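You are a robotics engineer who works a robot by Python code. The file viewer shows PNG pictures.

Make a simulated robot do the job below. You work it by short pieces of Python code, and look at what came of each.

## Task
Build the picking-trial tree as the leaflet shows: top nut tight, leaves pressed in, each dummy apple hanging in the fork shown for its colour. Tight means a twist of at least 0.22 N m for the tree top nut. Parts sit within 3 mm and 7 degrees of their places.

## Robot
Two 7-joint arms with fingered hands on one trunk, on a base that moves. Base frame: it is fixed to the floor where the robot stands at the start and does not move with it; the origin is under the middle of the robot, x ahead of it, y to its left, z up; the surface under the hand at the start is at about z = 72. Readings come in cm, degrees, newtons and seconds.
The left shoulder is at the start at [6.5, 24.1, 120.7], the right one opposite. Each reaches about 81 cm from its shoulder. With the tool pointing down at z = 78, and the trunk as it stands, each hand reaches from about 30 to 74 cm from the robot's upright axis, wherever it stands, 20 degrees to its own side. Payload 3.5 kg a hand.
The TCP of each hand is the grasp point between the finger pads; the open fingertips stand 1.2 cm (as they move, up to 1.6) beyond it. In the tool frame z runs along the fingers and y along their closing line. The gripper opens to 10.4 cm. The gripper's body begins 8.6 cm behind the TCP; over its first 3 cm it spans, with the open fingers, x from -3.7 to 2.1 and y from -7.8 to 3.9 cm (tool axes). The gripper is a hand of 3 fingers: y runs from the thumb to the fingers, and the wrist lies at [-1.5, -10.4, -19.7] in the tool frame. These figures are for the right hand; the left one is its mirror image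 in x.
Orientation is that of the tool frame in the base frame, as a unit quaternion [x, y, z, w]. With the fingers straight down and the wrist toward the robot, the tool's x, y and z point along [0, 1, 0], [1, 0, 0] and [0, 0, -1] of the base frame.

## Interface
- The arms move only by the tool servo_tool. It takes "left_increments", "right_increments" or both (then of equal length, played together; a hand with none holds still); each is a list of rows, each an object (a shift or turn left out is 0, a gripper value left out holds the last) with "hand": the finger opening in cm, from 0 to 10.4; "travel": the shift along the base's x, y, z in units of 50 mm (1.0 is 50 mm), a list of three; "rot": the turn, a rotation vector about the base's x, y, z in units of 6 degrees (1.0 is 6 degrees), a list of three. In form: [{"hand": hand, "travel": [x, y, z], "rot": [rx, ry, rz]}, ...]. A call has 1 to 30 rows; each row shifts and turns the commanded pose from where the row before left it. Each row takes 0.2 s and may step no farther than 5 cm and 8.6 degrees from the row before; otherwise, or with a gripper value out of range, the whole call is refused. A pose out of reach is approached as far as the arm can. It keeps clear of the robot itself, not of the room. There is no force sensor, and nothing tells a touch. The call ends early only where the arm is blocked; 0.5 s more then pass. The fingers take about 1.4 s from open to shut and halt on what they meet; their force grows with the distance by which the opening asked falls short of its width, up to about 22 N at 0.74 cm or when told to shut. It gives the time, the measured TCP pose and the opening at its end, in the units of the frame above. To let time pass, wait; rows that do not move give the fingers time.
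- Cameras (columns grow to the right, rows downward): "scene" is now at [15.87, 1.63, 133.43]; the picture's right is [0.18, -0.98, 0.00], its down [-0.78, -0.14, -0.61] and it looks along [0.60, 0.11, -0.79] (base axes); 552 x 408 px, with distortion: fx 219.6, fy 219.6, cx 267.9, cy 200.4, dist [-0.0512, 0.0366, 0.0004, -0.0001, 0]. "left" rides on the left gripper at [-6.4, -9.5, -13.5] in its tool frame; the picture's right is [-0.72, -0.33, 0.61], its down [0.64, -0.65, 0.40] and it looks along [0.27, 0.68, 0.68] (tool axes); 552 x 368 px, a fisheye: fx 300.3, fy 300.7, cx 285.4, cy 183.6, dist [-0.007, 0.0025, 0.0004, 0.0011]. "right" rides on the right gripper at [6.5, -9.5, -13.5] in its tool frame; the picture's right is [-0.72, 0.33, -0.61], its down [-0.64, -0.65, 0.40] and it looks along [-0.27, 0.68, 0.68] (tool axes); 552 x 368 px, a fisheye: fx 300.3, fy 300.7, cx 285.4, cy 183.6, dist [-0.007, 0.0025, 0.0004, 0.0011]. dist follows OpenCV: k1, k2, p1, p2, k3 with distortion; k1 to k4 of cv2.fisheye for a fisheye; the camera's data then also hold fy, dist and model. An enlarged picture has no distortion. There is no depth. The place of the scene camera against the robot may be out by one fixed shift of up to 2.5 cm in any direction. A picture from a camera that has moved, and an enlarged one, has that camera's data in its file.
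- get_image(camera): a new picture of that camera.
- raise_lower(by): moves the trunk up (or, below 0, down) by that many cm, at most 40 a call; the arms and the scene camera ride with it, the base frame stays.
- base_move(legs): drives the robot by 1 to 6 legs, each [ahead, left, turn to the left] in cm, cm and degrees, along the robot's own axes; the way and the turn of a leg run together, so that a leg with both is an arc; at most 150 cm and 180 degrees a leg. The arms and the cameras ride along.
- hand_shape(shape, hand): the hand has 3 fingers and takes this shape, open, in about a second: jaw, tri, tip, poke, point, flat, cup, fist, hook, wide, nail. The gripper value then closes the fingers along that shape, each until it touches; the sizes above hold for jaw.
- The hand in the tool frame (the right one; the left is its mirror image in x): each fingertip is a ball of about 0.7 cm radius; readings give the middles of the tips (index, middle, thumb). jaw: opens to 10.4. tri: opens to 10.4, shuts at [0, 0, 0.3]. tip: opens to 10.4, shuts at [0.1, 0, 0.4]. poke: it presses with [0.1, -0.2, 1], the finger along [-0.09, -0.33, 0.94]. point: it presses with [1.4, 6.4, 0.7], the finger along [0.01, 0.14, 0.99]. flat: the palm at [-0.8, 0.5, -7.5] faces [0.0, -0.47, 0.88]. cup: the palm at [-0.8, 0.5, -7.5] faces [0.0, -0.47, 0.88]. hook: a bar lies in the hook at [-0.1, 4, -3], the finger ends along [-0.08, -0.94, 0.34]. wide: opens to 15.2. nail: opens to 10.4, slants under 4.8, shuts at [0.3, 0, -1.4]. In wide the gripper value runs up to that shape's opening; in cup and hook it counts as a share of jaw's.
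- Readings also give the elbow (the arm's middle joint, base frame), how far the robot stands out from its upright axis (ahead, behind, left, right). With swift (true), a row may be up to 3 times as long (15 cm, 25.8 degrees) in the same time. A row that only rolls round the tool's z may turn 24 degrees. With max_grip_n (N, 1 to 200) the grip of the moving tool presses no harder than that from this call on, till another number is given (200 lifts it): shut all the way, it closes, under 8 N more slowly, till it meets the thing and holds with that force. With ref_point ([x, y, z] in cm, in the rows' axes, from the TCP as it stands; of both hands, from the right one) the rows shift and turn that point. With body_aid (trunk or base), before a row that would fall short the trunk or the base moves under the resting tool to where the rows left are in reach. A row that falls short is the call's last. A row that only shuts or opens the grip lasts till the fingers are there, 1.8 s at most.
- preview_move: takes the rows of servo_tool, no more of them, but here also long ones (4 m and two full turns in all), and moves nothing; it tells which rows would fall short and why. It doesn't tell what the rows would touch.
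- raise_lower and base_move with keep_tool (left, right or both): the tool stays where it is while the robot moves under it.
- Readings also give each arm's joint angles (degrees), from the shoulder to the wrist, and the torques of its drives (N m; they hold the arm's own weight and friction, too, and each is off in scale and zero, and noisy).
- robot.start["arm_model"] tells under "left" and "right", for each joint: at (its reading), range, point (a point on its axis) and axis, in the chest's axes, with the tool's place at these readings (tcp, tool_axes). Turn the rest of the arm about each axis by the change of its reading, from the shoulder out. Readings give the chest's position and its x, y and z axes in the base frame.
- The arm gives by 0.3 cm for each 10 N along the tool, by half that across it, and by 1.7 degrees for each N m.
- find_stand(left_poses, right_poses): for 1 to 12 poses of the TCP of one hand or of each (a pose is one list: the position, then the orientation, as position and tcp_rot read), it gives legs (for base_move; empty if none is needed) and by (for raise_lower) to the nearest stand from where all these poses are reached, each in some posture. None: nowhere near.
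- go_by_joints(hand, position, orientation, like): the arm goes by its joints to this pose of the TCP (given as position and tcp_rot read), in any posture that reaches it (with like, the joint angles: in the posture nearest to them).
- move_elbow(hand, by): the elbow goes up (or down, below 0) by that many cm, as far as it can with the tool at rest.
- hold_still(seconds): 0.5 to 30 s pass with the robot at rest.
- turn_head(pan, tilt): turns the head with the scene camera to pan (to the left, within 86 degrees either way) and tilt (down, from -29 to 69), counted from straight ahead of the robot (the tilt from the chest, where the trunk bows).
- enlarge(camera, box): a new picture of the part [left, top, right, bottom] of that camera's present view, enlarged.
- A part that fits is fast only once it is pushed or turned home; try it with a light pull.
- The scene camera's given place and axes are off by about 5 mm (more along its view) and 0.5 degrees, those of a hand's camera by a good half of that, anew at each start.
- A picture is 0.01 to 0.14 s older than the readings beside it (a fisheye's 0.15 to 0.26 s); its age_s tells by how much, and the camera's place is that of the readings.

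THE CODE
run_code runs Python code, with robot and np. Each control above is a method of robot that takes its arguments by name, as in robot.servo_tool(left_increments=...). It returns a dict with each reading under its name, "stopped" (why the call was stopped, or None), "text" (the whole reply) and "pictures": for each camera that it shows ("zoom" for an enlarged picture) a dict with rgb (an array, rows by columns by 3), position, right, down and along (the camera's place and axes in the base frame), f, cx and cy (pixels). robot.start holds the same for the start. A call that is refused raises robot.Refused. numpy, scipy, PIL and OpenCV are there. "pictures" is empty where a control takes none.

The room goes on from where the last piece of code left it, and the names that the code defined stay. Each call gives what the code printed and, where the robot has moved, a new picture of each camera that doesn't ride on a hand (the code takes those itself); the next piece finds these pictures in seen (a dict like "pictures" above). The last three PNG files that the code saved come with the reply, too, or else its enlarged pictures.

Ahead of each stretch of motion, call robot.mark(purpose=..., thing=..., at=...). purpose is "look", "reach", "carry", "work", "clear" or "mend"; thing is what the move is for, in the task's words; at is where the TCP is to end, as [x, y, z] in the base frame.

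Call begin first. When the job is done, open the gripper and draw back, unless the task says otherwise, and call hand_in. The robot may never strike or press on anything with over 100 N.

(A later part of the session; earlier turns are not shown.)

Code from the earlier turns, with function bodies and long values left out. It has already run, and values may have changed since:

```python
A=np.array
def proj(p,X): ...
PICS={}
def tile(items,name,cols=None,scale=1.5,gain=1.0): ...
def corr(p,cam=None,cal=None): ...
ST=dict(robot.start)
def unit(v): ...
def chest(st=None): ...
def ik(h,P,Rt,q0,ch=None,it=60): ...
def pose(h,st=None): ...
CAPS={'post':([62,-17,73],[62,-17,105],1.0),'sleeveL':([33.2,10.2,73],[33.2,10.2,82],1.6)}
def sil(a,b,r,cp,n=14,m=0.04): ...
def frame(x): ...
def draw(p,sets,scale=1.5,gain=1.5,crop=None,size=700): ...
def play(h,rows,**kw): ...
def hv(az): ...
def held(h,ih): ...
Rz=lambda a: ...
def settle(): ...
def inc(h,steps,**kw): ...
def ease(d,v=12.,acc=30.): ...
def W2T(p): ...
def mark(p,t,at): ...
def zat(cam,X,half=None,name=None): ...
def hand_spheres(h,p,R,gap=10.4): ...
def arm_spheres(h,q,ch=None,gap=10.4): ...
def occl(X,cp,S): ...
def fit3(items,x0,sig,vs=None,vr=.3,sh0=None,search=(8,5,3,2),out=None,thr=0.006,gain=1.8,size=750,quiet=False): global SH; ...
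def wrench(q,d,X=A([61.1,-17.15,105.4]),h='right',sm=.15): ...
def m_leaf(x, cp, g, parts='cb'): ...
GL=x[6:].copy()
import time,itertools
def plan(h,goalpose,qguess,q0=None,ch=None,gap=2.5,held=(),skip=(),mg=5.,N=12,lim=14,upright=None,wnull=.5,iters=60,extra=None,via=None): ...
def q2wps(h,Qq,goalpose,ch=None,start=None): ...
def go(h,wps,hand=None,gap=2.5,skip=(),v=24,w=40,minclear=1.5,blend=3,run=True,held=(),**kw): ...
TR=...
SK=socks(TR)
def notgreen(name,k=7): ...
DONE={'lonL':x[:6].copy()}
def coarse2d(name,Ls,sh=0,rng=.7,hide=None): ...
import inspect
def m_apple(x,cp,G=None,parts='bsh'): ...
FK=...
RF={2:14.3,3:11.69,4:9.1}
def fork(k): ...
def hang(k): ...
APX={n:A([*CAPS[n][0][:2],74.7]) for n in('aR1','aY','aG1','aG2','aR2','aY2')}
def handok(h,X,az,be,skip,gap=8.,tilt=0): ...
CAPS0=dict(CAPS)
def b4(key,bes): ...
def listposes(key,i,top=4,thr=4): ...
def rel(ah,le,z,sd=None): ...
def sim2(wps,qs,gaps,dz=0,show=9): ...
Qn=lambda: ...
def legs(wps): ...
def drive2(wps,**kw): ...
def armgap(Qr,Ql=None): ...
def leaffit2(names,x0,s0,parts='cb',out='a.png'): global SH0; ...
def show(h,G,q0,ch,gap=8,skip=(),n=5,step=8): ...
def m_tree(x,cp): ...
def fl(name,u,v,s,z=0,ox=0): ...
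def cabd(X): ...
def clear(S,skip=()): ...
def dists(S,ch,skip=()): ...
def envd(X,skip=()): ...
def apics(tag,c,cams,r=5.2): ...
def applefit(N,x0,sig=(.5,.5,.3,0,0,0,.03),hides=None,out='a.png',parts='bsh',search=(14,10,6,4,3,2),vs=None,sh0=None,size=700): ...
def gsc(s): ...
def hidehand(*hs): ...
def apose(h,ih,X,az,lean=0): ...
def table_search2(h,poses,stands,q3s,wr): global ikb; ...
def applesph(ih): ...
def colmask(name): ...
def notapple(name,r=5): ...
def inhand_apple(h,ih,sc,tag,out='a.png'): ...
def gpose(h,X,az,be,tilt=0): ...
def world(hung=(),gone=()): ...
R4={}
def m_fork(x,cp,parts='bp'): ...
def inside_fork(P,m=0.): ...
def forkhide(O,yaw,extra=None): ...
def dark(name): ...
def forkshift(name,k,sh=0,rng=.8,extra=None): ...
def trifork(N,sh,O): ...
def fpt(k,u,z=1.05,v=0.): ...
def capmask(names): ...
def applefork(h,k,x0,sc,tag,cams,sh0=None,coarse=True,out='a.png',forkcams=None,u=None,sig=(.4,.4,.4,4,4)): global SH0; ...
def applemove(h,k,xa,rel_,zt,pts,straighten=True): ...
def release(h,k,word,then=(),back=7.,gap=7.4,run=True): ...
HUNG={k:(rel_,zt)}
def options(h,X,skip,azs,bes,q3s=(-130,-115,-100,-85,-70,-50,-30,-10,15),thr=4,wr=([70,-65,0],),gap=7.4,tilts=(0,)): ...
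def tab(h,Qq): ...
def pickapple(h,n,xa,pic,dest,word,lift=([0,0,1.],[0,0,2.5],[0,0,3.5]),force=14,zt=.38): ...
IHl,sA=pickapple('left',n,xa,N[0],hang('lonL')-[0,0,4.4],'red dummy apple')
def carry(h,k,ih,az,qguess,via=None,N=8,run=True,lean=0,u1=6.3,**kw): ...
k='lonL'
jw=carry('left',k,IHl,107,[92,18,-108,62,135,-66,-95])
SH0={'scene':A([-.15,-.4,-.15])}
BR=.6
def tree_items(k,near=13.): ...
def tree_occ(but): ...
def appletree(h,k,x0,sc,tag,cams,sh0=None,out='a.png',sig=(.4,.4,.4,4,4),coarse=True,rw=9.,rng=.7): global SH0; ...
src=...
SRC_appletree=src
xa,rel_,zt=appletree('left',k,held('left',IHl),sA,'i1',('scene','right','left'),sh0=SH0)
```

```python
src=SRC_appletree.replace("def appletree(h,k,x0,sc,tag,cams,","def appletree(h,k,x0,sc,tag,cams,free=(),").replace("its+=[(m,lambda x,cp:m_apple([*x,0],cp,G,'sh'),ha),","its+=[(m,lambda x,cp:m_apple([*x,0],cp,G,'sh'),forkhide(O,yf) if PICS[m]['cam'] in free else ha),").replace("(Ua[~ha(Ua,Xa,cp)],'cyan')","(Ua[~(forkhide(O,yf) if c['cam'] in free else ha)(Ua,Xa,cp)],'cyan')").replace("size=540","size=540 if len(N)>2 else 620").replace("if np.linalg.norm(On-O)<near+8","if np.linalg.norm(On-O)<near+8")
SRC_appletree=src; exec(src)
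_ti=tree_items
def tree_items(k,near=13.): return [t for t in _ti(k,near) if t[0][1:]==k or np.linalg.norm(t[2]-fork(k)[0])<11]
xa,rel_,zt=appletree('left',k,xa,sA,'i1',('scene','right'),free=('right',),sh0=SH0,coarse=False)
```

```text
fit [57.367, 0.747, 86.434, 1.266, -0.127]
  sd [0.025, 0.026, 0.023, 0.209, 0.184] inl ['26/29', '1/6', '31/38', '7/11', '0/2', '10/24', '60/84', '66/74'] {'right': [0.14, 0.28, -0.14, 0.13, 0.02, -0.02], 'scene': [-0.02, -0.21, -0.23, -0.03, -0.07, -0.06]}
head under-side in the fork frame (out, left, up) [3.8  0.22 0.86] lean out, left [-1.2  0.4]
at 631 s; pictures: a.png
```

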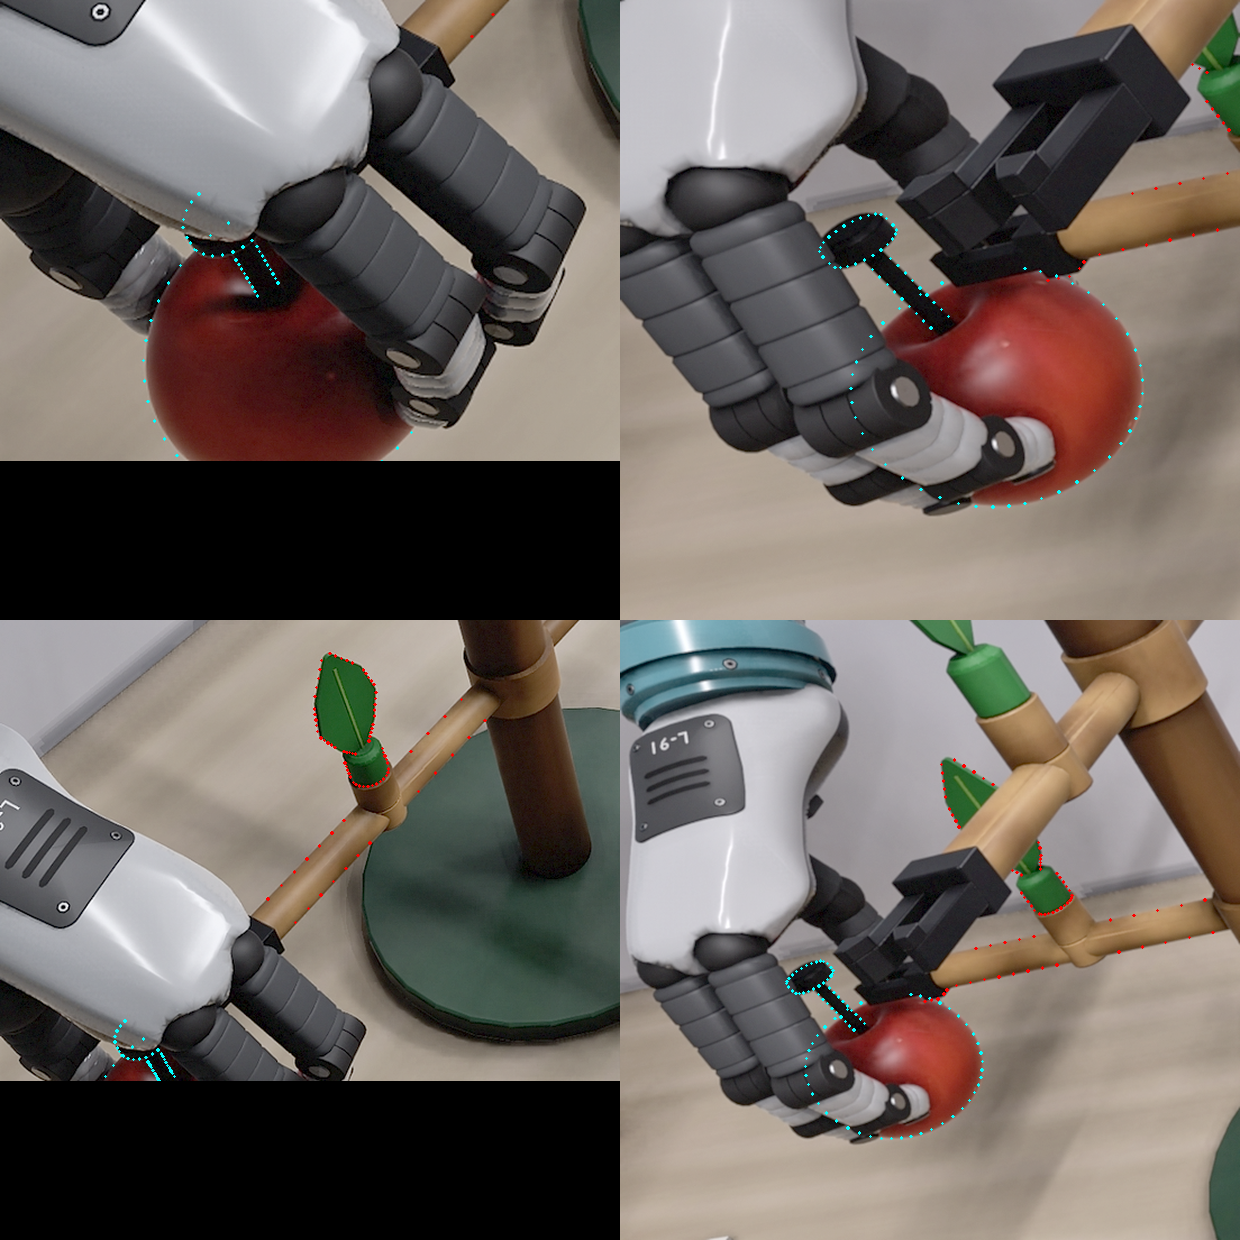

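```python
O,yf=fork(k); zat('right',O+hv(yf)*1.5,22,'rFx'); c=corr(PICS['rFx']); c['position']=c['position']+SH0['right']; X=np.vstack(m_fork([*O,yf],c['position'])); hid=forkhide(O,yf)(None,X,c['position'])
Xa=np.vstack(m_apple(xa,c['position'],gsc(sA),'sh'))
draw(PICS['rFx'],[(proj(c,X[~hid]),'red'),(proj(c,Xa),'cyan')],1.5,2.4,crop=A([[10,10],[540,540]]),size=900).save('a.png')
```

```text
at 631 s; pictures: a.png
```

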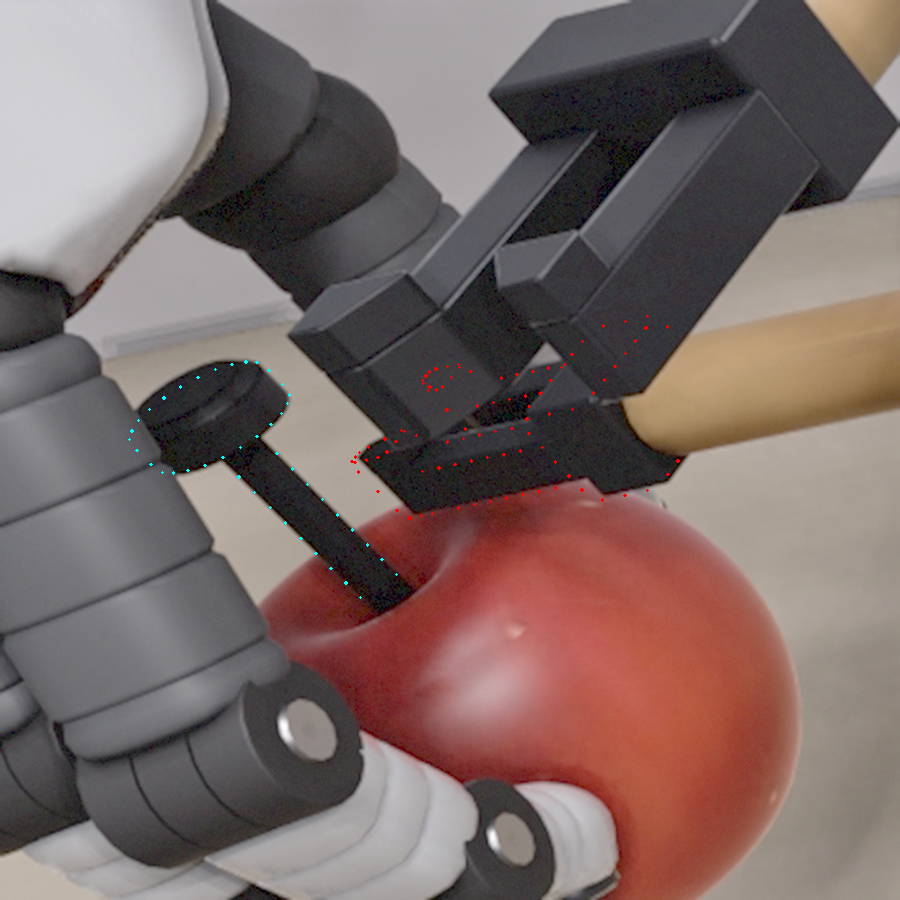

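```python
RF[2]=14.2; rel_=rel_+[.1,0,0]; tb=A(ST['left_joint torques']); SH0['left']=np.zeros(3)
xg=applemove('left',k,xa,rel_,zt,[(2.8,0,1.05,2),(.95,0,1.0,4)])
wrench(ST['left_joint angles'],A(ST['left_joint torques'])-tb,X=pose('left')[0],h='left',sm=.1)
xa,rel_,zt=appletree('left',k,xg,sA,'i2',('scene','right'),sh0=SH0)
```

```text
left at [58.25 -2.6  82.32] gap 4.57 tq [15.32, -0.18, 5.04, 0.27, 0.47, -0.05, -0.04]
[ 0.6   0.19  0.27  0.01 -0.01  0.02] [0.67 0.68 0.97 0.1  0.1  0.07]
fit [58.273, -2.017, 86.455, -0.761, -0.706]
  sd [0.022, 0.008, 0.024, 0.151, 0.179] inl ['14/20', '12/12', '0/0', '6/11', '36/45', '26/45', '85/114', '58/69'] {'right': [0.12, 0.31, -0.17, 0.05, 0.05, 0.07], 'scene': [-0.47, -0.09, 0.15, -0.12, -0.06, 0.11]}
head under-side in the fork frame (out, left, up) [ 1.   -0.04  0.88] lean out, left [0.9 0.5]
at 633 s; pictures: scene, a.png
```

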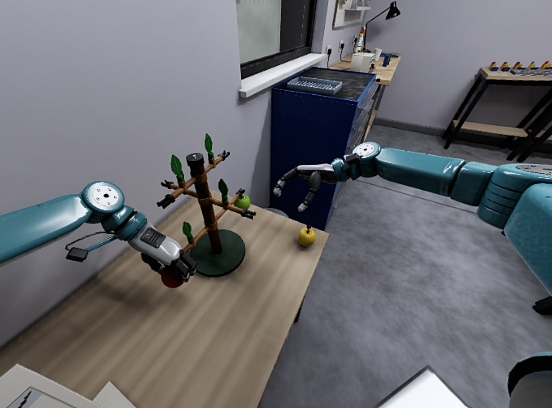

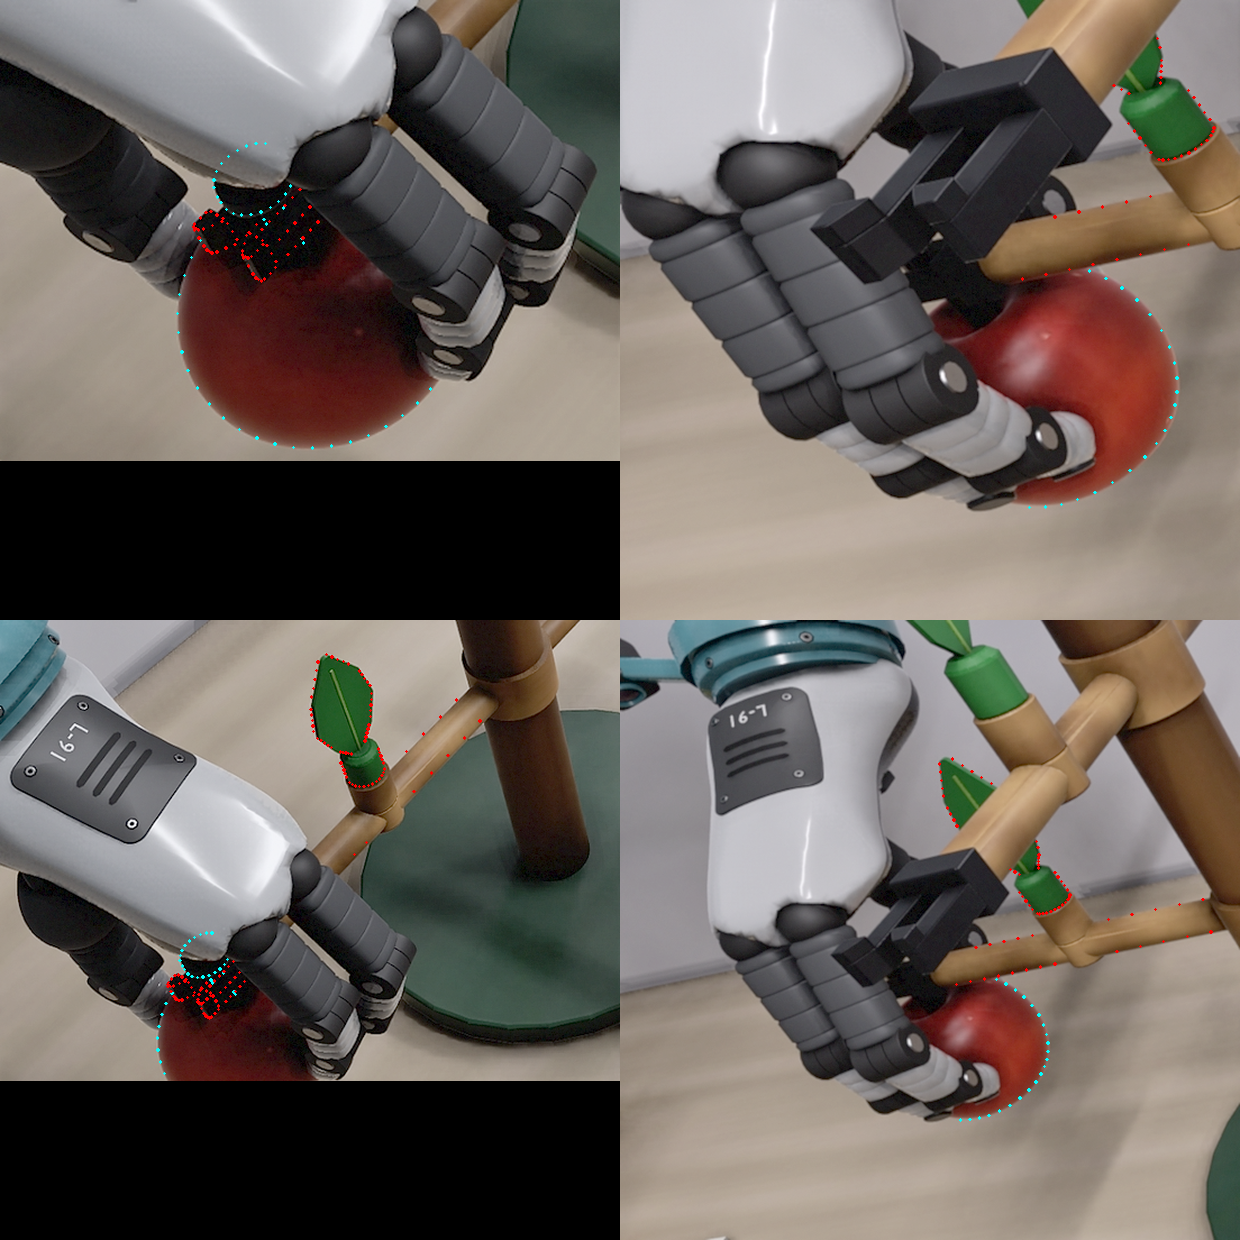

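```python
tb=A(ST['left_joint torques'])
xg=applemove('left',k,xa,rel_,zt,[(.85,0,.75,1),(.85,0,.17,2)],straighten=False)
wrench(ST['left_joint angles'],A(ST['left_joint torques'])-tb,X=pose('left')[0],h='left',sm=.1)
xa,rel_,zt=appletree('left',k,xg,sA,'i3',('scene','right'),sh0=SH0)
a=zat('scene',hang(k),9); tile([a],'b.png',gain=3.)
```

```text
left at [58.25 -2.87 81.62] gap 4.57 tq [14.74, -0.04, 4.72, 0.93, 0.52, 0.03, 0.02]
[-1.01 -0.52 -1.61  0.01 -0.    0.  ] [0.67 0.69 0.97 0.1  0.1  0.07]
fit [58.335, -2.265, 85.823, -0.321, 0.233]
  sd [0.028, 0.01, 0.025, 0.179, 0.279] inl ['21/23', '12/12', '0/0', '7/13', '32/57', '30/43', '102/125', '56/68'] {'right': [0.12, 0.31, -0.18, 0.02, 0.07, 0.08], 'scene': [-0.39, -0.1, 0.1, -0.06, -0.04, -0.01]}
head under-side in the fork frame (out, left, up) [ 0.75 -0.04  0.25] lean out, left [ 0.3 -0.3]
at 634 s; pictures: scene, a.png, b.png
```

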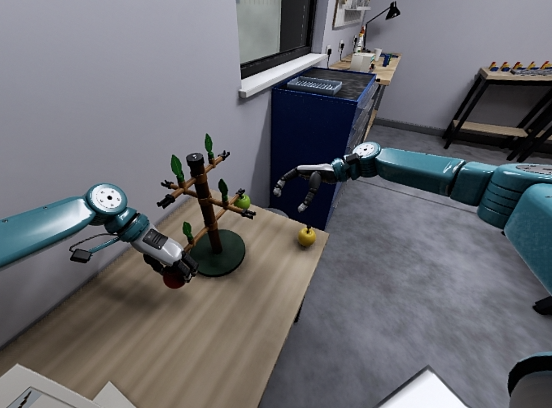

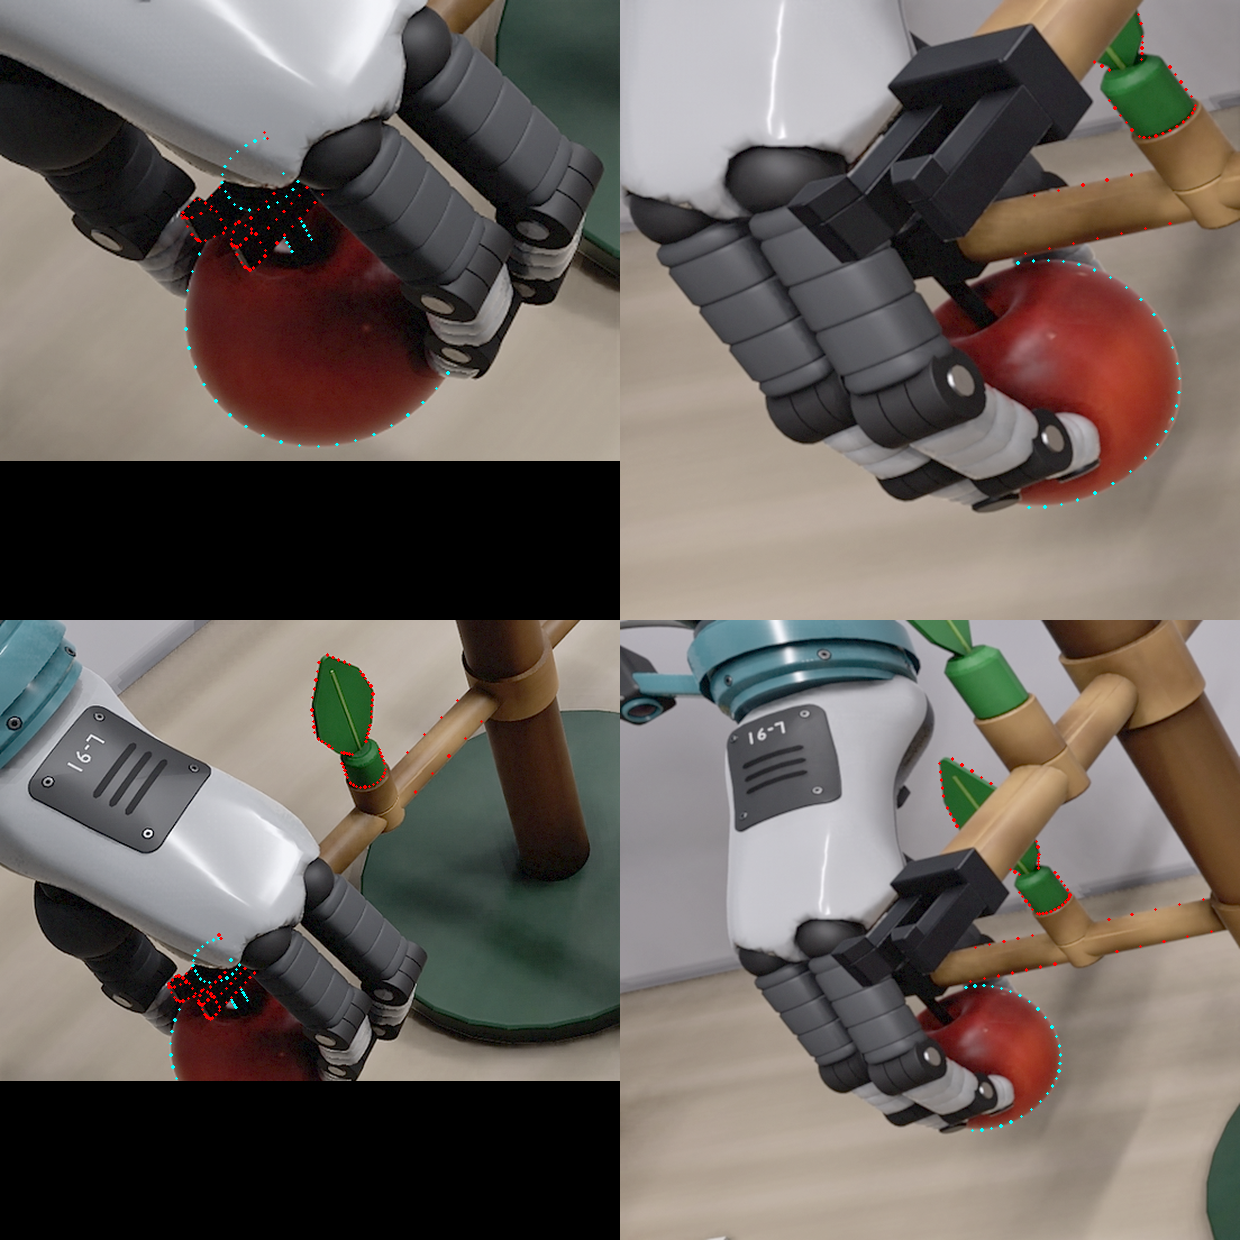

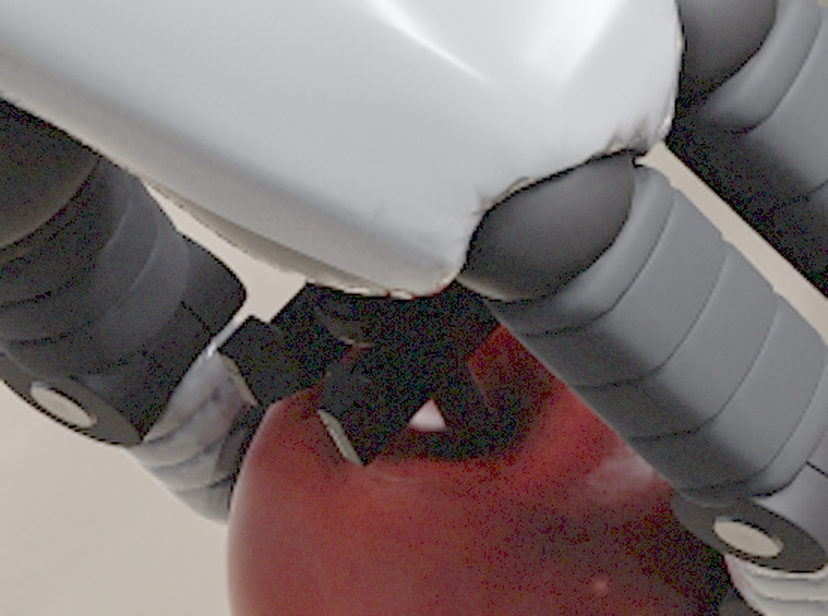

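```python
CAPS['AlonL']=(hang('lonL')-[0,0,4.7],hang('lonL')-[0,0,4.69],2.85)
WR=([70,-65,0],[130,-50,-90],[40,40,60])
print('pick'); options('left',APX['aR2'],('aR2','aR2h'),range(0,360,15),(55,65,75,85,95),wr=WR,thr=5,q3s=(-125,-105,-85,-65,-45,-20,5))
print('place'); options('left',hang('midF')-[0,0,4.27],(),range(150,280,15),(55,65,75,85,95),wr=WR[:1],thr=5)
```

```text
pick
(45, 55, 0) 1.0 6.6 [86, 71, -125, 89, 67, -89, -146]
(30, 65, 0) 1.5 5.6 [89, 79, -125, 96, -120, 85, 17]
(45, 65, 0) 1.5 6.3 [89, 74, -125, 87, -107, 86, 21]
(15, 75, 0) 1.6 5.3 [91, 84, -125, 99, -123, 81, -3]
(30, 75, 0) 1.4 7.0 [91, 79, -125, 91, -111, 83, 3]
(210, 75, 0) 1.6 5.8 [75, 87, -125, 55, 2, 58, 79]
(225, 75, 0) 1.6 6.0 [-14, 95, -45, 67, 21, 45, 76]
(240, 75, 0) 1.6 6.0 [-26, 102, -45, 77, 54, 39, 63]
(255, 75, 0) 1.6 5.1 [-34, 108, -45, 87, 85, 38, 50]
(0, 85, 0) 1.8 5.5 [92, 86, -125, 98, -124, 78, -24]
(15, 85, 0) 1.0 6.9 [93, 82, -125, 91, -113, 81, -17]
(195, 85, 0) 1.8 6.1 [-1, 91, -45, 61, -7, 55, 67]
(210, 85, 0) 1.8 6.8 [-14, 97, -45, 71, 19, 43, 61]
(225, 85, 0) 1.8 6.5 [-25, 104, -45, 80, 51, 37, 48]
(240, 85, 0) 1.8 6.0 [-32, 110, -45, 88, 81, 35, 37]
(0, 95, 0) 1.0 6.4 [76, 83, -105, 90, -116, 83, -38]
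(180, 95, 0) 1.8 7.1 [-38, 97, -20, 65, 10, 54, 40]
(195, 95, 0) 1.8 7.2 [-16, 100, -45, 74, 23, 43, 40]
(210, 95, 0) 1.8 6.6 [-26, 106, -45, 82, 53, 37, 29]
(225, 95, 0) 1.8 6.0 [-32, 111, -45, 90, 82, 35, 18]
(315, 95, 0) 1.8 6.0 [-31, 106, -20, 106, 40, -53, 138]
(345, 95, 0) 1.8 5.9 [93, 86, -125, 96, 56, -77, 136]
place
(225, 55, 0) 2.1 8.5 [100, 14, -115, 52, 126, -23, 25]
(240, 55, 0) 1.6 7.6 [94, 18, -100, 65, 66, -32, 82]
(210, 65, 0) 1.9 7.1 [91, 7, -85, 35, 105, -46, 3]
(225, 65, 0) 1.6 9.6 [102, 11, -115, 53, 107, -29, 39]
(210, 75, 0) 1.6 9.4 [97, 7, -100, 41, 103, -42, 13]
(195, 85, 0) 1.6 8.2 [93, 2, -85, 33, 93, -51, -10]
(180, 95, 0) 1.6 8.3 [93, 2, -85, 36, 93, -51, -26]
at 634 s; pictures: none, as the robot has not moved
```

```python
def release2(h,k,word,away,gap=7.4):
    mark('clear',word,pose(h)[0]+away)
    play(h,[dict(hand=5.4,travel=[0,0,0]),dict(hand=6.3,travel=[0,0,0]),dict(hand=gap,travel=[0,0,0]),dict(travel=[0,0,0])]); assert ST[h+'_finger_gap']>gap-.4
    inc(h,ease(away,14)); CAPS0['A'+k]=CAPS['A'+k]=(hang(k)-[0,0,4.7],hang(k)-[0,0,4.69],2.85); settle()
p,R=pose('left'); away=-R[:,0]*6+[0,0,3]; print(away,go('left',[(p+away,R)],gap=7.4,run=False))
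release2('left',k,'red dummy apple',away)
xa,rel_,zt=appletree('left',k,[*hang(k),0,0,0],sA,'i4',('scene','right'),sh0=SH0); HUNG[k]=(rel_,zt)
n='aR2'; Gp=gpose('left',APX[n],215,76); G=(Gp[0]+[0,0,7.5],Gp[1])
Qq=plan('left',G,[40,90,-90,70,15,45,75],gap=7.4,N=14,skip=(n,n+'h'),via=[[90,55,-105,95,120,-50,-60],[80,80,-110,95,80,-5,0]]); tab('left',Qq)
jw=q2wps('left',Qq,G); go('left',jw+[Gp],gap=7.4,skip=(n,),run=False)
```

```text
rows 5 err 0.01 margin 39 q [ 91.  29. -99.  82. 123. -68. -84.] {'brL': 1.2, 'brT': 4.1, 'LlonL': 2.4, 'AlonL': 0.3} every row is in reach
[-2.92  5.24  2.99] [ 91.47  28.52 -99.29  81.89 123.14 -67.56 -83.96]
left at [55.38  2.39 84.41] gap 7.51 tq [14.14, -0.08, 5.73, 0.24, 0.67, -0.09, -0.04]
fit [58.421, -2.243, 85.737, -0.094, 0.342]
  sd [0.018, 0.01, 0.016, 0.211, 0.262] inl ['5/5', '2/3', '9/9', '13/18', '32/35', '31/51', '90/113', '67/76'] {'right': [0.04, 0.2, -0.15, -0.01, 0.01, 0.11], 'scene': [-0.64, -0.0, 0.36, -0.01, -0.1, -0.03]}
head under-side in the fork frame (out, left, up) [ 0.75 -0.13  0.17] lean out, left [ 0.  -0.4]
plan cost 10.9 t 5.4 min clear [3.4, 4.8, 5.9, 5.6, 5.7, 6.1, 6.9, 6.2, 5.3, 4.9, 4.9, 5.0, 5.0, 5.0, 5.1]
[[  92   28 -100   82  124  -67  -84   55   -9   84   63   19  111]
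 [  95   36 -104   93  117  -63  -76   56   -4   84   64   24  113]
 [  96   45 -108  101  110  -57  -67   58   -1   83   64   28  113]
 [  97   54 -111  106  102  -49  -56   61    2   82   63   33  114]
 [  97   62 -113  110   93  -41  -43   64    5   81   62   37  114]
 [  95   70 -114  113   83  -32  -30   67    8   81   60   41  113]
 [  92   77 -114  113   72  -23  -17   69   10   80   58   44  113]
 [  88   83 -112  112   61  -14   -3   72   13   80   56   47  113]
 [  82   88 -111  110   50   -4   11   74   17   80   54   49  114]
 [  77   92 -108  106   39    6   25   75   20   81   53   50  114]
 [  71   96 -105  101   28   16   39   75   24   81   52   51  115]
 [  66   99 -101   95   17   26   52   75   29   81   51   52  116]
 [  60  101  -97   88    8   35   66   75   33   82   50   52  117]
 [  55  102  -93   81   -1   44   79   74   38   82   50   52  118]
 [  50  103  -88   74  -10   51   93   73   43   83   50   52  119]]
rows 24 err 0.02 margin 31 q [ 47.  91. -96.  63.   3.  50.  81.] {'leaflet': 4.8, 'table': 1.6, 'aG2': 4.5, 'brL': 4.2, 'aR2h': 1.3, 'AlonL': 3.3} every row is in reach
at 638 s; pictures: scene, a.png
```

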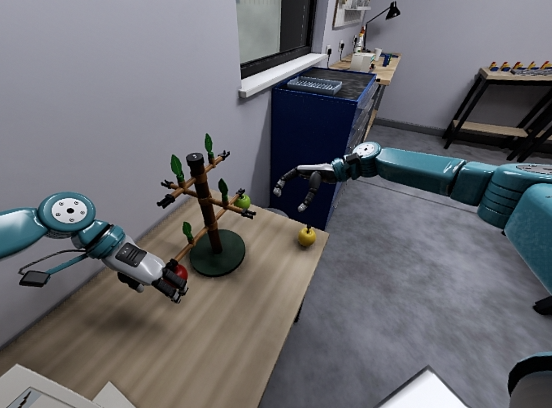

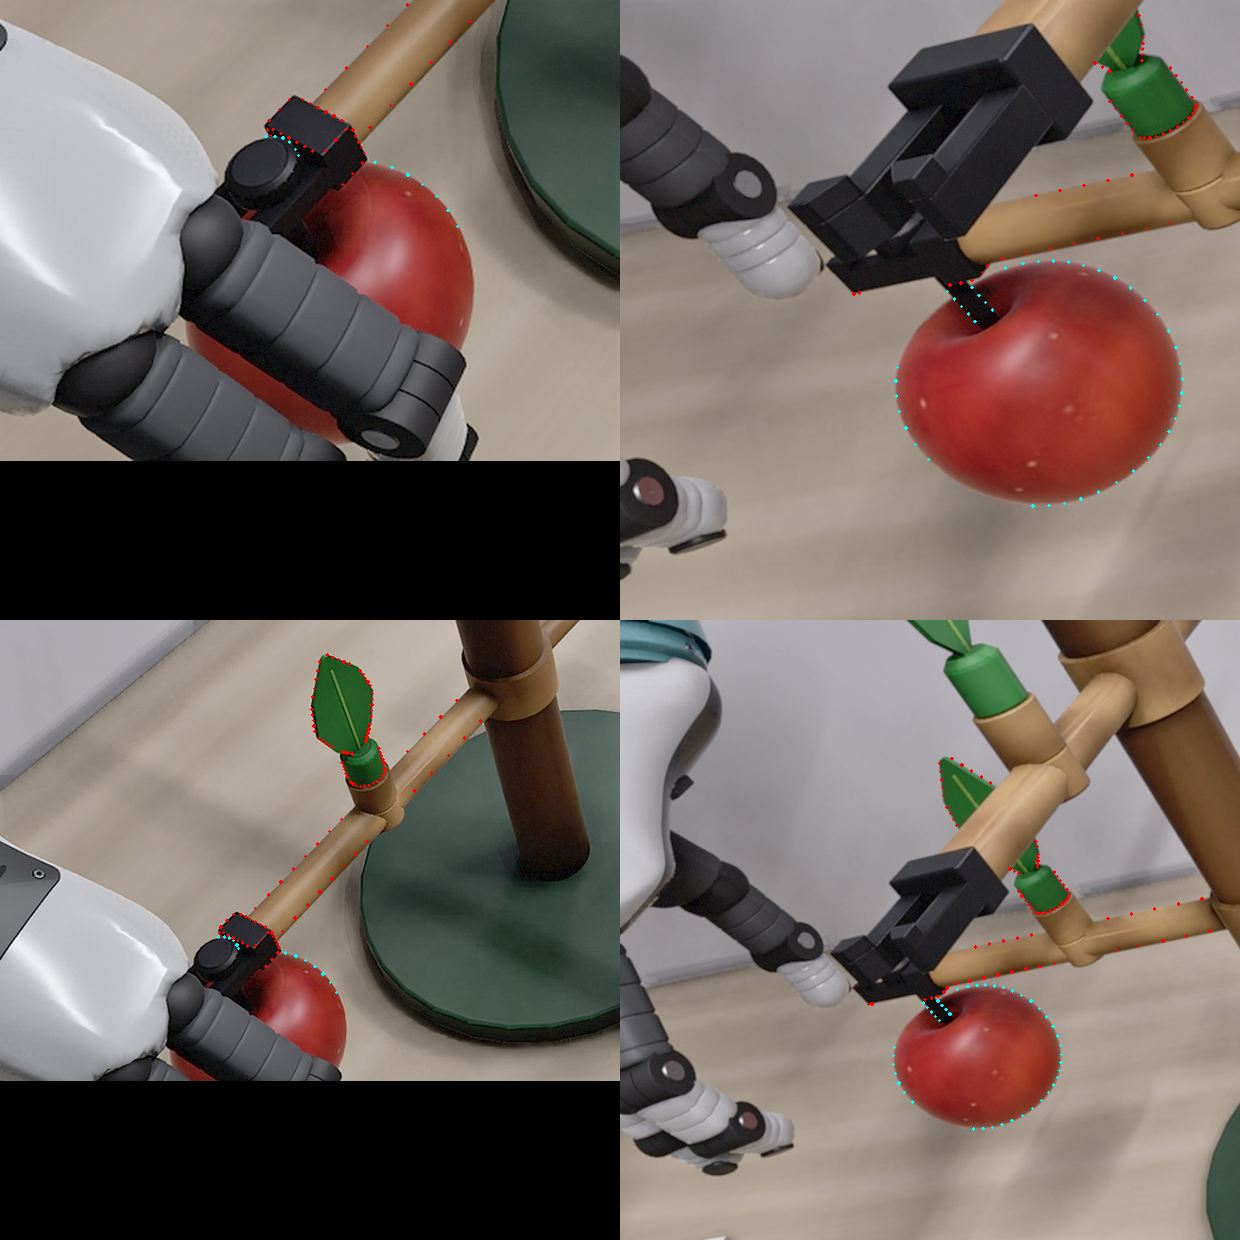

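```python
G=(Gp[0]+[0,0,8.5]-Gp[1][:,2]*.5,Gp[1])
Qq=plan('left',G,[50,100,-88,74,-10,50,90],gap=7.4,N=14,mg=6.5,via=[[100,55,-110,110,100,-55,-50],[95,85,-110,115,60,-20,0],[72,100,-103,103,28,18,42]],extra=lambda S:S[:,2]-S[:,3]-76); tab('left',Qq)
jw=q2wps('left',Qq,G); go('left',jw+[Gp],gap=7.4,skip=(n,),run=False)
```

```text
plan cost 14.5 t 3.6 min clear [3.4, 5.8, 6.5, 6.6, 6.5, 6.5, 6.5, 6.8, 7.2, 6.4, 6.3, 6.6, 6.8, 6.2, 4.5]
[[  92   28 -100   82  124  -67  -84   55   -9   84   63   19  111]
 [  96   36 -104   94  117  -66  -80   56   -5   85   64   23  113]
 [  99   44 -106  102  110  -62  -73   58   -1   85   64   27  115]
 [ 101   52 -108  107  103  -55  -63   61    1   85   64   31  115]
 [ 101   60 -109  111   94  -47  -52   65    3   85   63   36  115]
 [ 100   67 -109  113   84  -38  -38   68    4   85   61   39  115]
 [  96   75 -109  115   74  -27  -23   71    6   86   59   43  114]
 [  92   82 -107  116   63  -17   -7   72    8   86   57   46  114]
 [  86   88 -105  115   51   -5    9   74   10   87   55   48  114]
 [  80   93 -102  113   39    7   25   74   13   88   53   50  115]
 [  73   97  -98  109   28   19   41   74   17   88   51   51  116]
 [  67  101  -95  103   18   30   55   74   22   88   50   52  117]
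 [  60  104  -91   96    9   40   69   73   28   88   49   53  118]
 [  53  106  -87   87    0   48   82   72   35   86   49   52  120]
 [  46  104  -84   75   -9   52   94   73   43   84   50   52  120]]
rows 26 err 0.02 margin 28 q [ 47.  91. -96.  63.   3.  50.  81.] {'table': 1.6, 'aG2': 4.5, 'brL': 4.4, 'aR2h': 1.9, 'AlonL': 3.5} every row is in reach
at 638 s; pictures: scene
```

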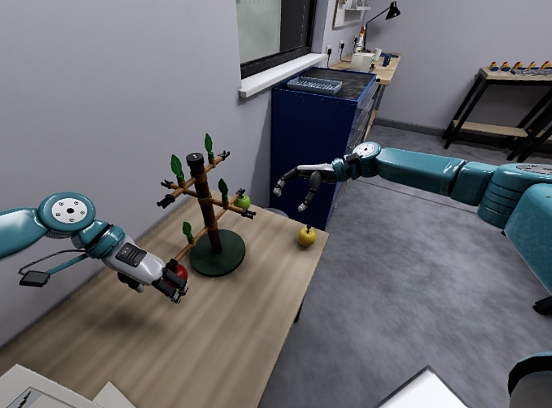

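```python
mark('reach','red dummy apple',Gp[0]); m=int(len(jw)*.68); print(len(jw),m)
go('left',jw[:m],hand=7.2,gap=7.4,minclear=2.5); print(W2T(ST['left_elbow']),{k_:v for k_,v in clear(arm_spheres('left',Qn()['left'],chest(),7.4)).items() if v<12})
q=go('left',jw[m:]+[Gp],gap=7.4,skip=(n,),run=False)
go('left',jw[m:],gap=7.4,minclear=3.5); settle(); print(W2T(ST['left_elbow']),{k_:v for k_,v in clear(arm_spheres('left',Qn()['left'],chest(),7.4)).items() if v<12})
N=apics('r2',APX[n]+[0,0,1.5],('left',)); xa=applefit(N,[*APX[n][:2],79.3,0,0,0,1],(.6,.6,.1,0,0,0,.03),hidehand('left'),search=(24,16,10,6,4,3,2)); print((xa[:2]-APX[n][:2]).round(2))
```

```text
14 9
rows 18 err 0.12 margin 28 q [  79.   93. -101.  113.   39.    7.   26.] {'brL': 4.3, 'AlonL': 3.5} every row is in reach
left at [74.54 13.39 88.22] err [ 0.04 -0.03  0.24] [ 0.2 -0.2  0. ] gap 7.31 q [  81.   93. -103.  113.   41.    6.   23.] t 642.5
[ 52.98  50.05 114.93] {'leaflet': 6.4, 'wall': 6.6, 'aYh': 11.1}
rows 12 err 0.01 margin 32 q [ 46.  91. -96.  63.   3.  50.  80.] {'table': 1.6, 'aG2': 4.5, 'aR2h': 1.9} every row is in reach
rows 10 err 0.01 margin 32 q [ 47. 104. -85.  75.  -9.  52.  93.] {'aR2h': 3.8} every row is in reach
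left at [73.   43.52 83.99] err [ 0.15  0.14 -0.12] [ 0.   0.2 -0. ] gap 7.31 q [ 42. 104. -82.  74.  -8.  52.  92.] t 644.7
[ 50.17  51.53 119.73] {'leaflet': 9.7, 'table': 10.5, 'wall': 4.8, 'aG2': 8.8, 'aR2': 6.2, 'aG2h': 8.0, 'aR2h': 4.4}
fit [62.379, 57.434, 79.33, 0.0, 0.0, 0.0, 0.994]
  sd [0.026, 0.014, 0.057, 0.003] inl ['59/74'] {'left': [-0.0, 0.0, -0.0, -0.0, 0.0, -0.0]}
[ 0.34 -0.26]
at 645 s; pictures: scene, a.png
```

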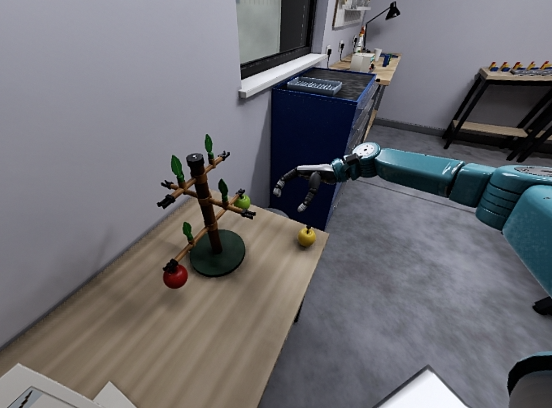

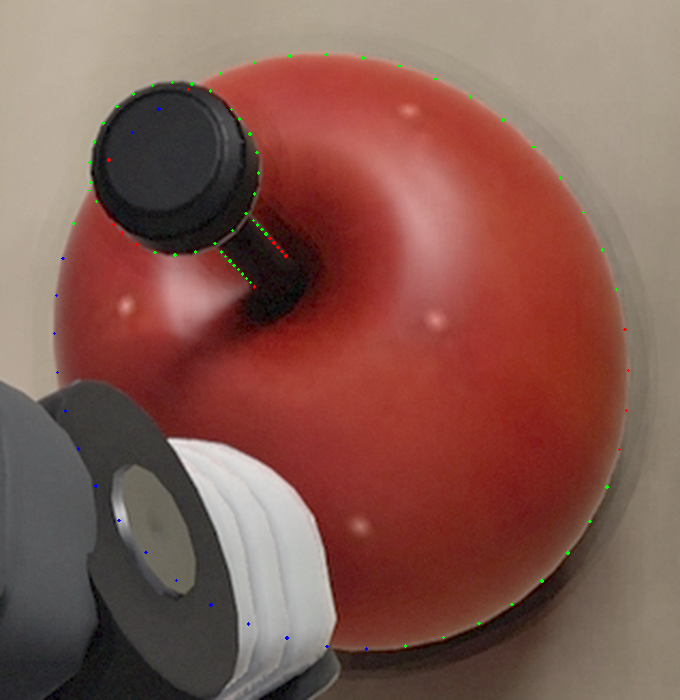

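```python
IHl,sA=pickapple('left',n,xa,N[0],hang('midF')-[0,0,4.4],'red dummy apple',lift=([0,0,1.],[0,0,2.5],[0,-.5,3.5],[0,-1,3.5]))
k='midF'
for az in(195,205,215):
    print(az,{k_:v for k_,v in clear(hand_spheres('left',*apose('left',IHl,fpt(k,.87),az),5)).items() if v<5},{k_:v for k_,v in clear(hand_spheres('left',*apose('left',IHl,hang(k),az),7.4)).items() if v<5},{k_:v for k_,v in clear(hand_spheres('left',*apose('left',IHl,fpt(k,5.6),az),5)).items() if v<8})
```

```text
left at [62.42 57.46 74.83] gap 7.31 tq [2.75, 12.55, 2.59, -1.61, 0.44, 0.29, -0.03]
fit [62.308, 57.345, 79.466, 0.0, 0.0, 0.0, 0.996]
  sd [0.027, 0.013, 0.034, 0.003] inl ['60/70'] {'left': [0.0, 0.0, -0.0, -0.0, 0.0, -0.0]}
grasp error [-0.1   0.01 -0.26]
gap 4.97 [[-0.55, 3.11, 0.42], [1.17, 3.09, 0.43], [0.01, -3.36, 0.37]] p [62.29 57.43 75.22]
gap 4.78
gap 4.77
left at [62.23 55.91 85.88] gap 4.74 tq [3.01, 12.07, 3.85, -1.95, 0.62, 0.32, -0.01]
fit [62.342, 55.935, 90.003, -0.007, -0.277, -0.0, 0.995]
  sd [0.03, 0.014, 0.036, 0.112, 0.158, 0.003] inl ['58/67'] {'left': [-0.0, -0.0, 0.0, 0.0, -0.0, 0.0]}
in hand [-0.92 -0.03 -4.15] tilt [-0.  -0.3] gap 4.74
195 {'brM': 0.9, 'LmidF': 4.8, 'LtopL': 4.9} {'brM': 1.8, 'LtopL': 4.9} {'wall': 1.8, 'brM': 2.7, 'LmidF': 7.9}
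205 {'brM': 0.9, 'brT': 4.5, 'LmidF': 4.3, 'LtopL': 3.2} {'brM': 1.7, 'brT': 4.0, 'LmidF': 4.6, 'LtopL': 3.2} {'wall': 3.5, 'brM': 2.3, 'LmidF': 6.5, 'LtopL': 7.7}
215 {'post': 3.9, 'brM': 0.8, 'brT': 3.6, 'LmidF': 3.7, 'LtopL': 1.6} {'post': 3.8, 'brM': 1.4, 'brT': 3.1, 'LmidF': 4.0, 'LtopL': 1.6} {'wall': 3.8, 'post': 7.4, 'brM': 1.8, 'brT': 7.5, 'LmidF': 5.1, 'LtopL': 6.1}
at 652 s; pictures: scene, b.png, a.png
```

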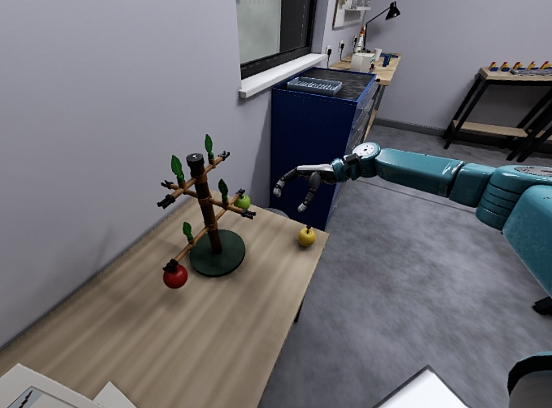

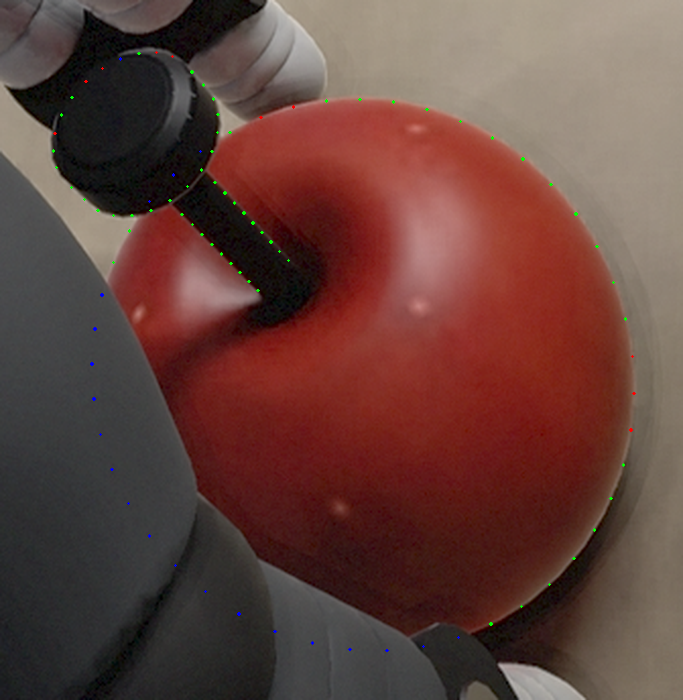

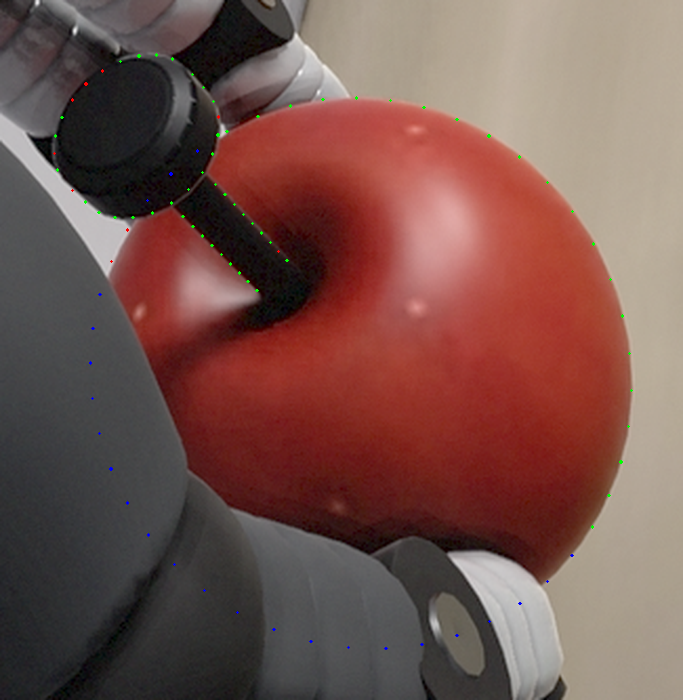

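```python
for az in(205,212):
    for u in(5.6,4.5,3.3):
        q,e=ik('left',*apose('left',IHl,fpt(k,u),az),[95,5,-100,35,103,-42,10]); print(az,u,q.round(0),round(e,2))
jw=carry('left',k,IHl,208,[92,3,-100,25,103,-42,10],via=[[75,95,-100,108,30,15,40],[100,55,-110,105,80,-30,20]],N=14,u1=5.2)
```

```text
205 5.6 [ 93.  -5. -87.   8. 112. -52. -19.] 1.84
205 4.5 [ 93.  -9. -85.   3. 110. -53. -21.] 1.23
205 3.3 [ 94.  -6. -90.  11. 112. -51. -15.] 0.24
212 5.6 [ 94.  -8. -88.   5. 109. -50. -12.] 0.9
212 4.5 [ 94.  -6. -93.  11. 110. -49.  -7.] 0.06
212 3.3 [ 96.   2. -97.  29. 106. -45.   6.] 0.02
plan cost 46.1 t 3.5 min clear [5.4, 5.4, 5.4, 5.3, 4.9, 4.7, 5.0, 5.0, 5.0, 5.1, 5.1, 5.0, 4.9, 4.4, 1.0]
[[ 39 108 -78  81  -9  49  95  72  42  86  50  52 122]
 [ 41 106 -79  86  -5  41  95  73  38  84  50  52 121]
 [ 43 104 -81  92  -1  32  94  73  34  83  50  52 120]
 [ 46 101 -83  97   4  22  91  73  30  82  51  51 119]
 [ 51  97 -85 101  11  13  87  74  25  81  52  51 117]
 [ 57  92 -89 105  19   2  82  74  20  81  53  50 115]
 [ 64  86 -92 108  28 -10  75  74  15  80  55  48 113]
 [ 70  78 -94 107  39 -20  67  73  10  79  57  45 111]
 [ 76  69 -96 104  49 -27  59  73   5  79  60  41 110]
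 [ 81  59 -97  97  60 -31  50  73   0  80  62  36 110]
 [ 84  49 -98  88  70 -34  39  73  -6  81  63  30 110]
 [ 86  38 -97  76  79 -37  28  73 -12  82  63  24 110]
 [ 88  26 -94  61  88 -43  16  73 -17  83  62  18 110]
 [ 89  12 -89  40  95 -48   3  73 -23  86  60  11 111]
 [ 93  -4 -82  13 101 -50 -11  73 -28  92  55   5 113]]
rows 19 err 1.27 margin 9 q [ 92.  -1. -77.  19.  94. -51.  -8.] {'leaflet': 4.9, 'table': 4.0, 'wall': 4.0, 'aY': 4.6, 'brM': 1.3, 'aYh': 4.9} left hand would fall short: row 17, 18 (row 17: the arm is stretched; short by 0.6 cm and 0.0 degrees; the last pose is in reach with the trunk moved by -5.0 cm; with body_aid the robot looks for a pl
in [ 91.   5. -83.  38.  88. -50.  10.] 0.0 {'brM': 0.9, 'brT': 4.2, 'LmidF': 4.1, 'LtopL': 2.7}
release [ 91.   5. -83.  38.  88. -49.   9.] 0.01 {'brM': 1.6, 'brT': 3.7, 'LmidF': 4.4, 'LtopL': 2.7}
at 652 s; pictures: scene
```

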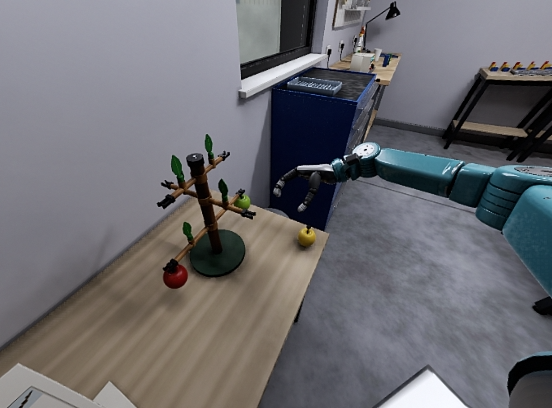

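```python
STS4=[(13.3,b_,t_,-5) for b_ in(-10,-6,-2,2,6) for t_ in(-54,-48,-42,-36)]
Q3=(-125,-105,-85,-65,-40,-15,10)
def job(h,n,azs,bes,w,wr=([70,-65,0],)):
    world(*w)
    if n in APX:
        L=[(az,be) for be in bes for az in azs if handok(h,APX[n],az,be,(n,n+'h'),gap=7.4)>.9]
        S,QB=table_search2(h,[gpose(h,APX[n],*l) for l in L],STS4,Q3,wr)
    else:
        X0=hang(n)-[0,0,4.3]; X1=fpt(n,5.6,1.05-4.7); L=[(az,be) for be in bes for az in azs if handok(h,X0,az,be,(),gap=7.4)>1.1 and handok(h,X1,az,be,(),gap=5)>1.1]
        S,QB=table_search2(h,[gpose(h,X,*l) for X in(X0,X1) for l in L],STS4,Q3,wr); S=np.minimum(S[:,:len(L)],S[:,len(L):]); QB=QB[:,:len(L)]
    R4[h,n]=(L,S,QB); world()
R4={}; BES=(55,65,76,88,100); t0=time.time(); AZ=range(0,360,15)
job('left','midF',(200,208),(76,),((),()))
job('left','aG2',AZ,BES,((),()),WR); job('left','aY',AZ,BES,((),('aG2',)),WR[:2])
job('left','topL',AZ,BES,(('midF','midN'),())); job('left','topR',AZ,BES,(('midF','midN'),()),WR[:2]); job('left','midN',AZ,BES,(('midF',),()))
job('right','aY2',range(15,121,15),(40,55,70),((),())); job('right','midN',range(-30,91,15),(40,55,70),(('midF',),())); job('right','topR',range(15,121,15),(40,55,70),(('midF','midN'),()))
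print(time.time()-t0)
pr=lambda h,a,b,bes:np.minimum(b4((h,a),bes),b4((h,b),bes)).max(1)
T_=np.c_[R4['left','midF'][1].max(1),pr('left','aG2','topL',BES),pr('left','aY','topR',BES),pr('right','aY2','midN',(40,55,70)),pr('left','aY','midN',BES),pr('right','aY2','topR',(40,55,70))]
print('midF, G->topL, Y->topR(l), Y2->midN(r), Y->midN(l), Y2->topR(r)')
for sd,t in zip(STS4,T_): print(sd,t.round(1))
```

```text
22.644997119903564
midF, G->topL, Y->topR(l), Y2->midN(r), Y->midN(l), Y2->topR(r)
(13.3, -10, -54, -5) [ 4.8  6.5  8.3  3.7  7.3 10.5]
(13.3, -10, -48, -5) [ 4.9  8.   7.5  1.9  6.6 12.8]
(13.3, -10, -42, -5) [ 4.9  7.6  6.5 -2.   5.4 13.8]
(13.3, -10, -36, -5) [ 4.9  6.6  5.8 -7.9  3.9 14.3]
(13.3, -6, -54, -5) [ 4.9  7.9  7.5  4.7  6.7 11.2]
(13.3, -6, -48, -5) [ 4.9  9.   7.3  2.9  5.6 13.3]
(13.3, -6, -42, -5) [ 4.9  8.   6.3  1.2  3.9 14.2]
(13.3, -6, -36, -5) [ 4.9  7.   3.6 -7.9  4.9 14.3]
(13.3, -2, -54, -5) [ 5.   9.   7.3  6.1  6.4 11.7]
(13.3, -2, -48, -5) [ 4.9  9.6  6.5  4.2  4.9 14. ]
(13.3, -2, -42, -5) [ 4.9  8.1  3.7  2.5  5.5 14.7]
(13.3, -2, -36, -5) [ 4.9  7.  -9.  -9.   6.  14.7]
(13.3, 2, -54, -5) [ 4.9  9.8  6.3  7.9  6.2 12. ]
(13.3, 2, -48, -5) [ 4.9  9.7  3.9  6.   7.8 14.4]
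(13.3, 2, -42, -5) [ 4.9  8.9 -9.   4.1  7.1 15.1]
(13.3, 2, -36, -5) [ 4.9  6.7 -9.   2.5  6.2 14.7]
(13.3, 6, -54, -5) [ 4.9  9.8  3.3 10.   8.2 11.7]
(13.3, 6, -48, -5) [ 4.9  9.6 -9.   8.   9.1 14.4]
(13.3, 6, -42, -5) [ 4.9  9.3 -9.   6.1  7.6 15.1]
(13.3, 6, -36, -5) [ 4.9  7.3 -9.   4.5  6.4 15.1]
at 652 s; pictures: none, as the robot has not moved
```

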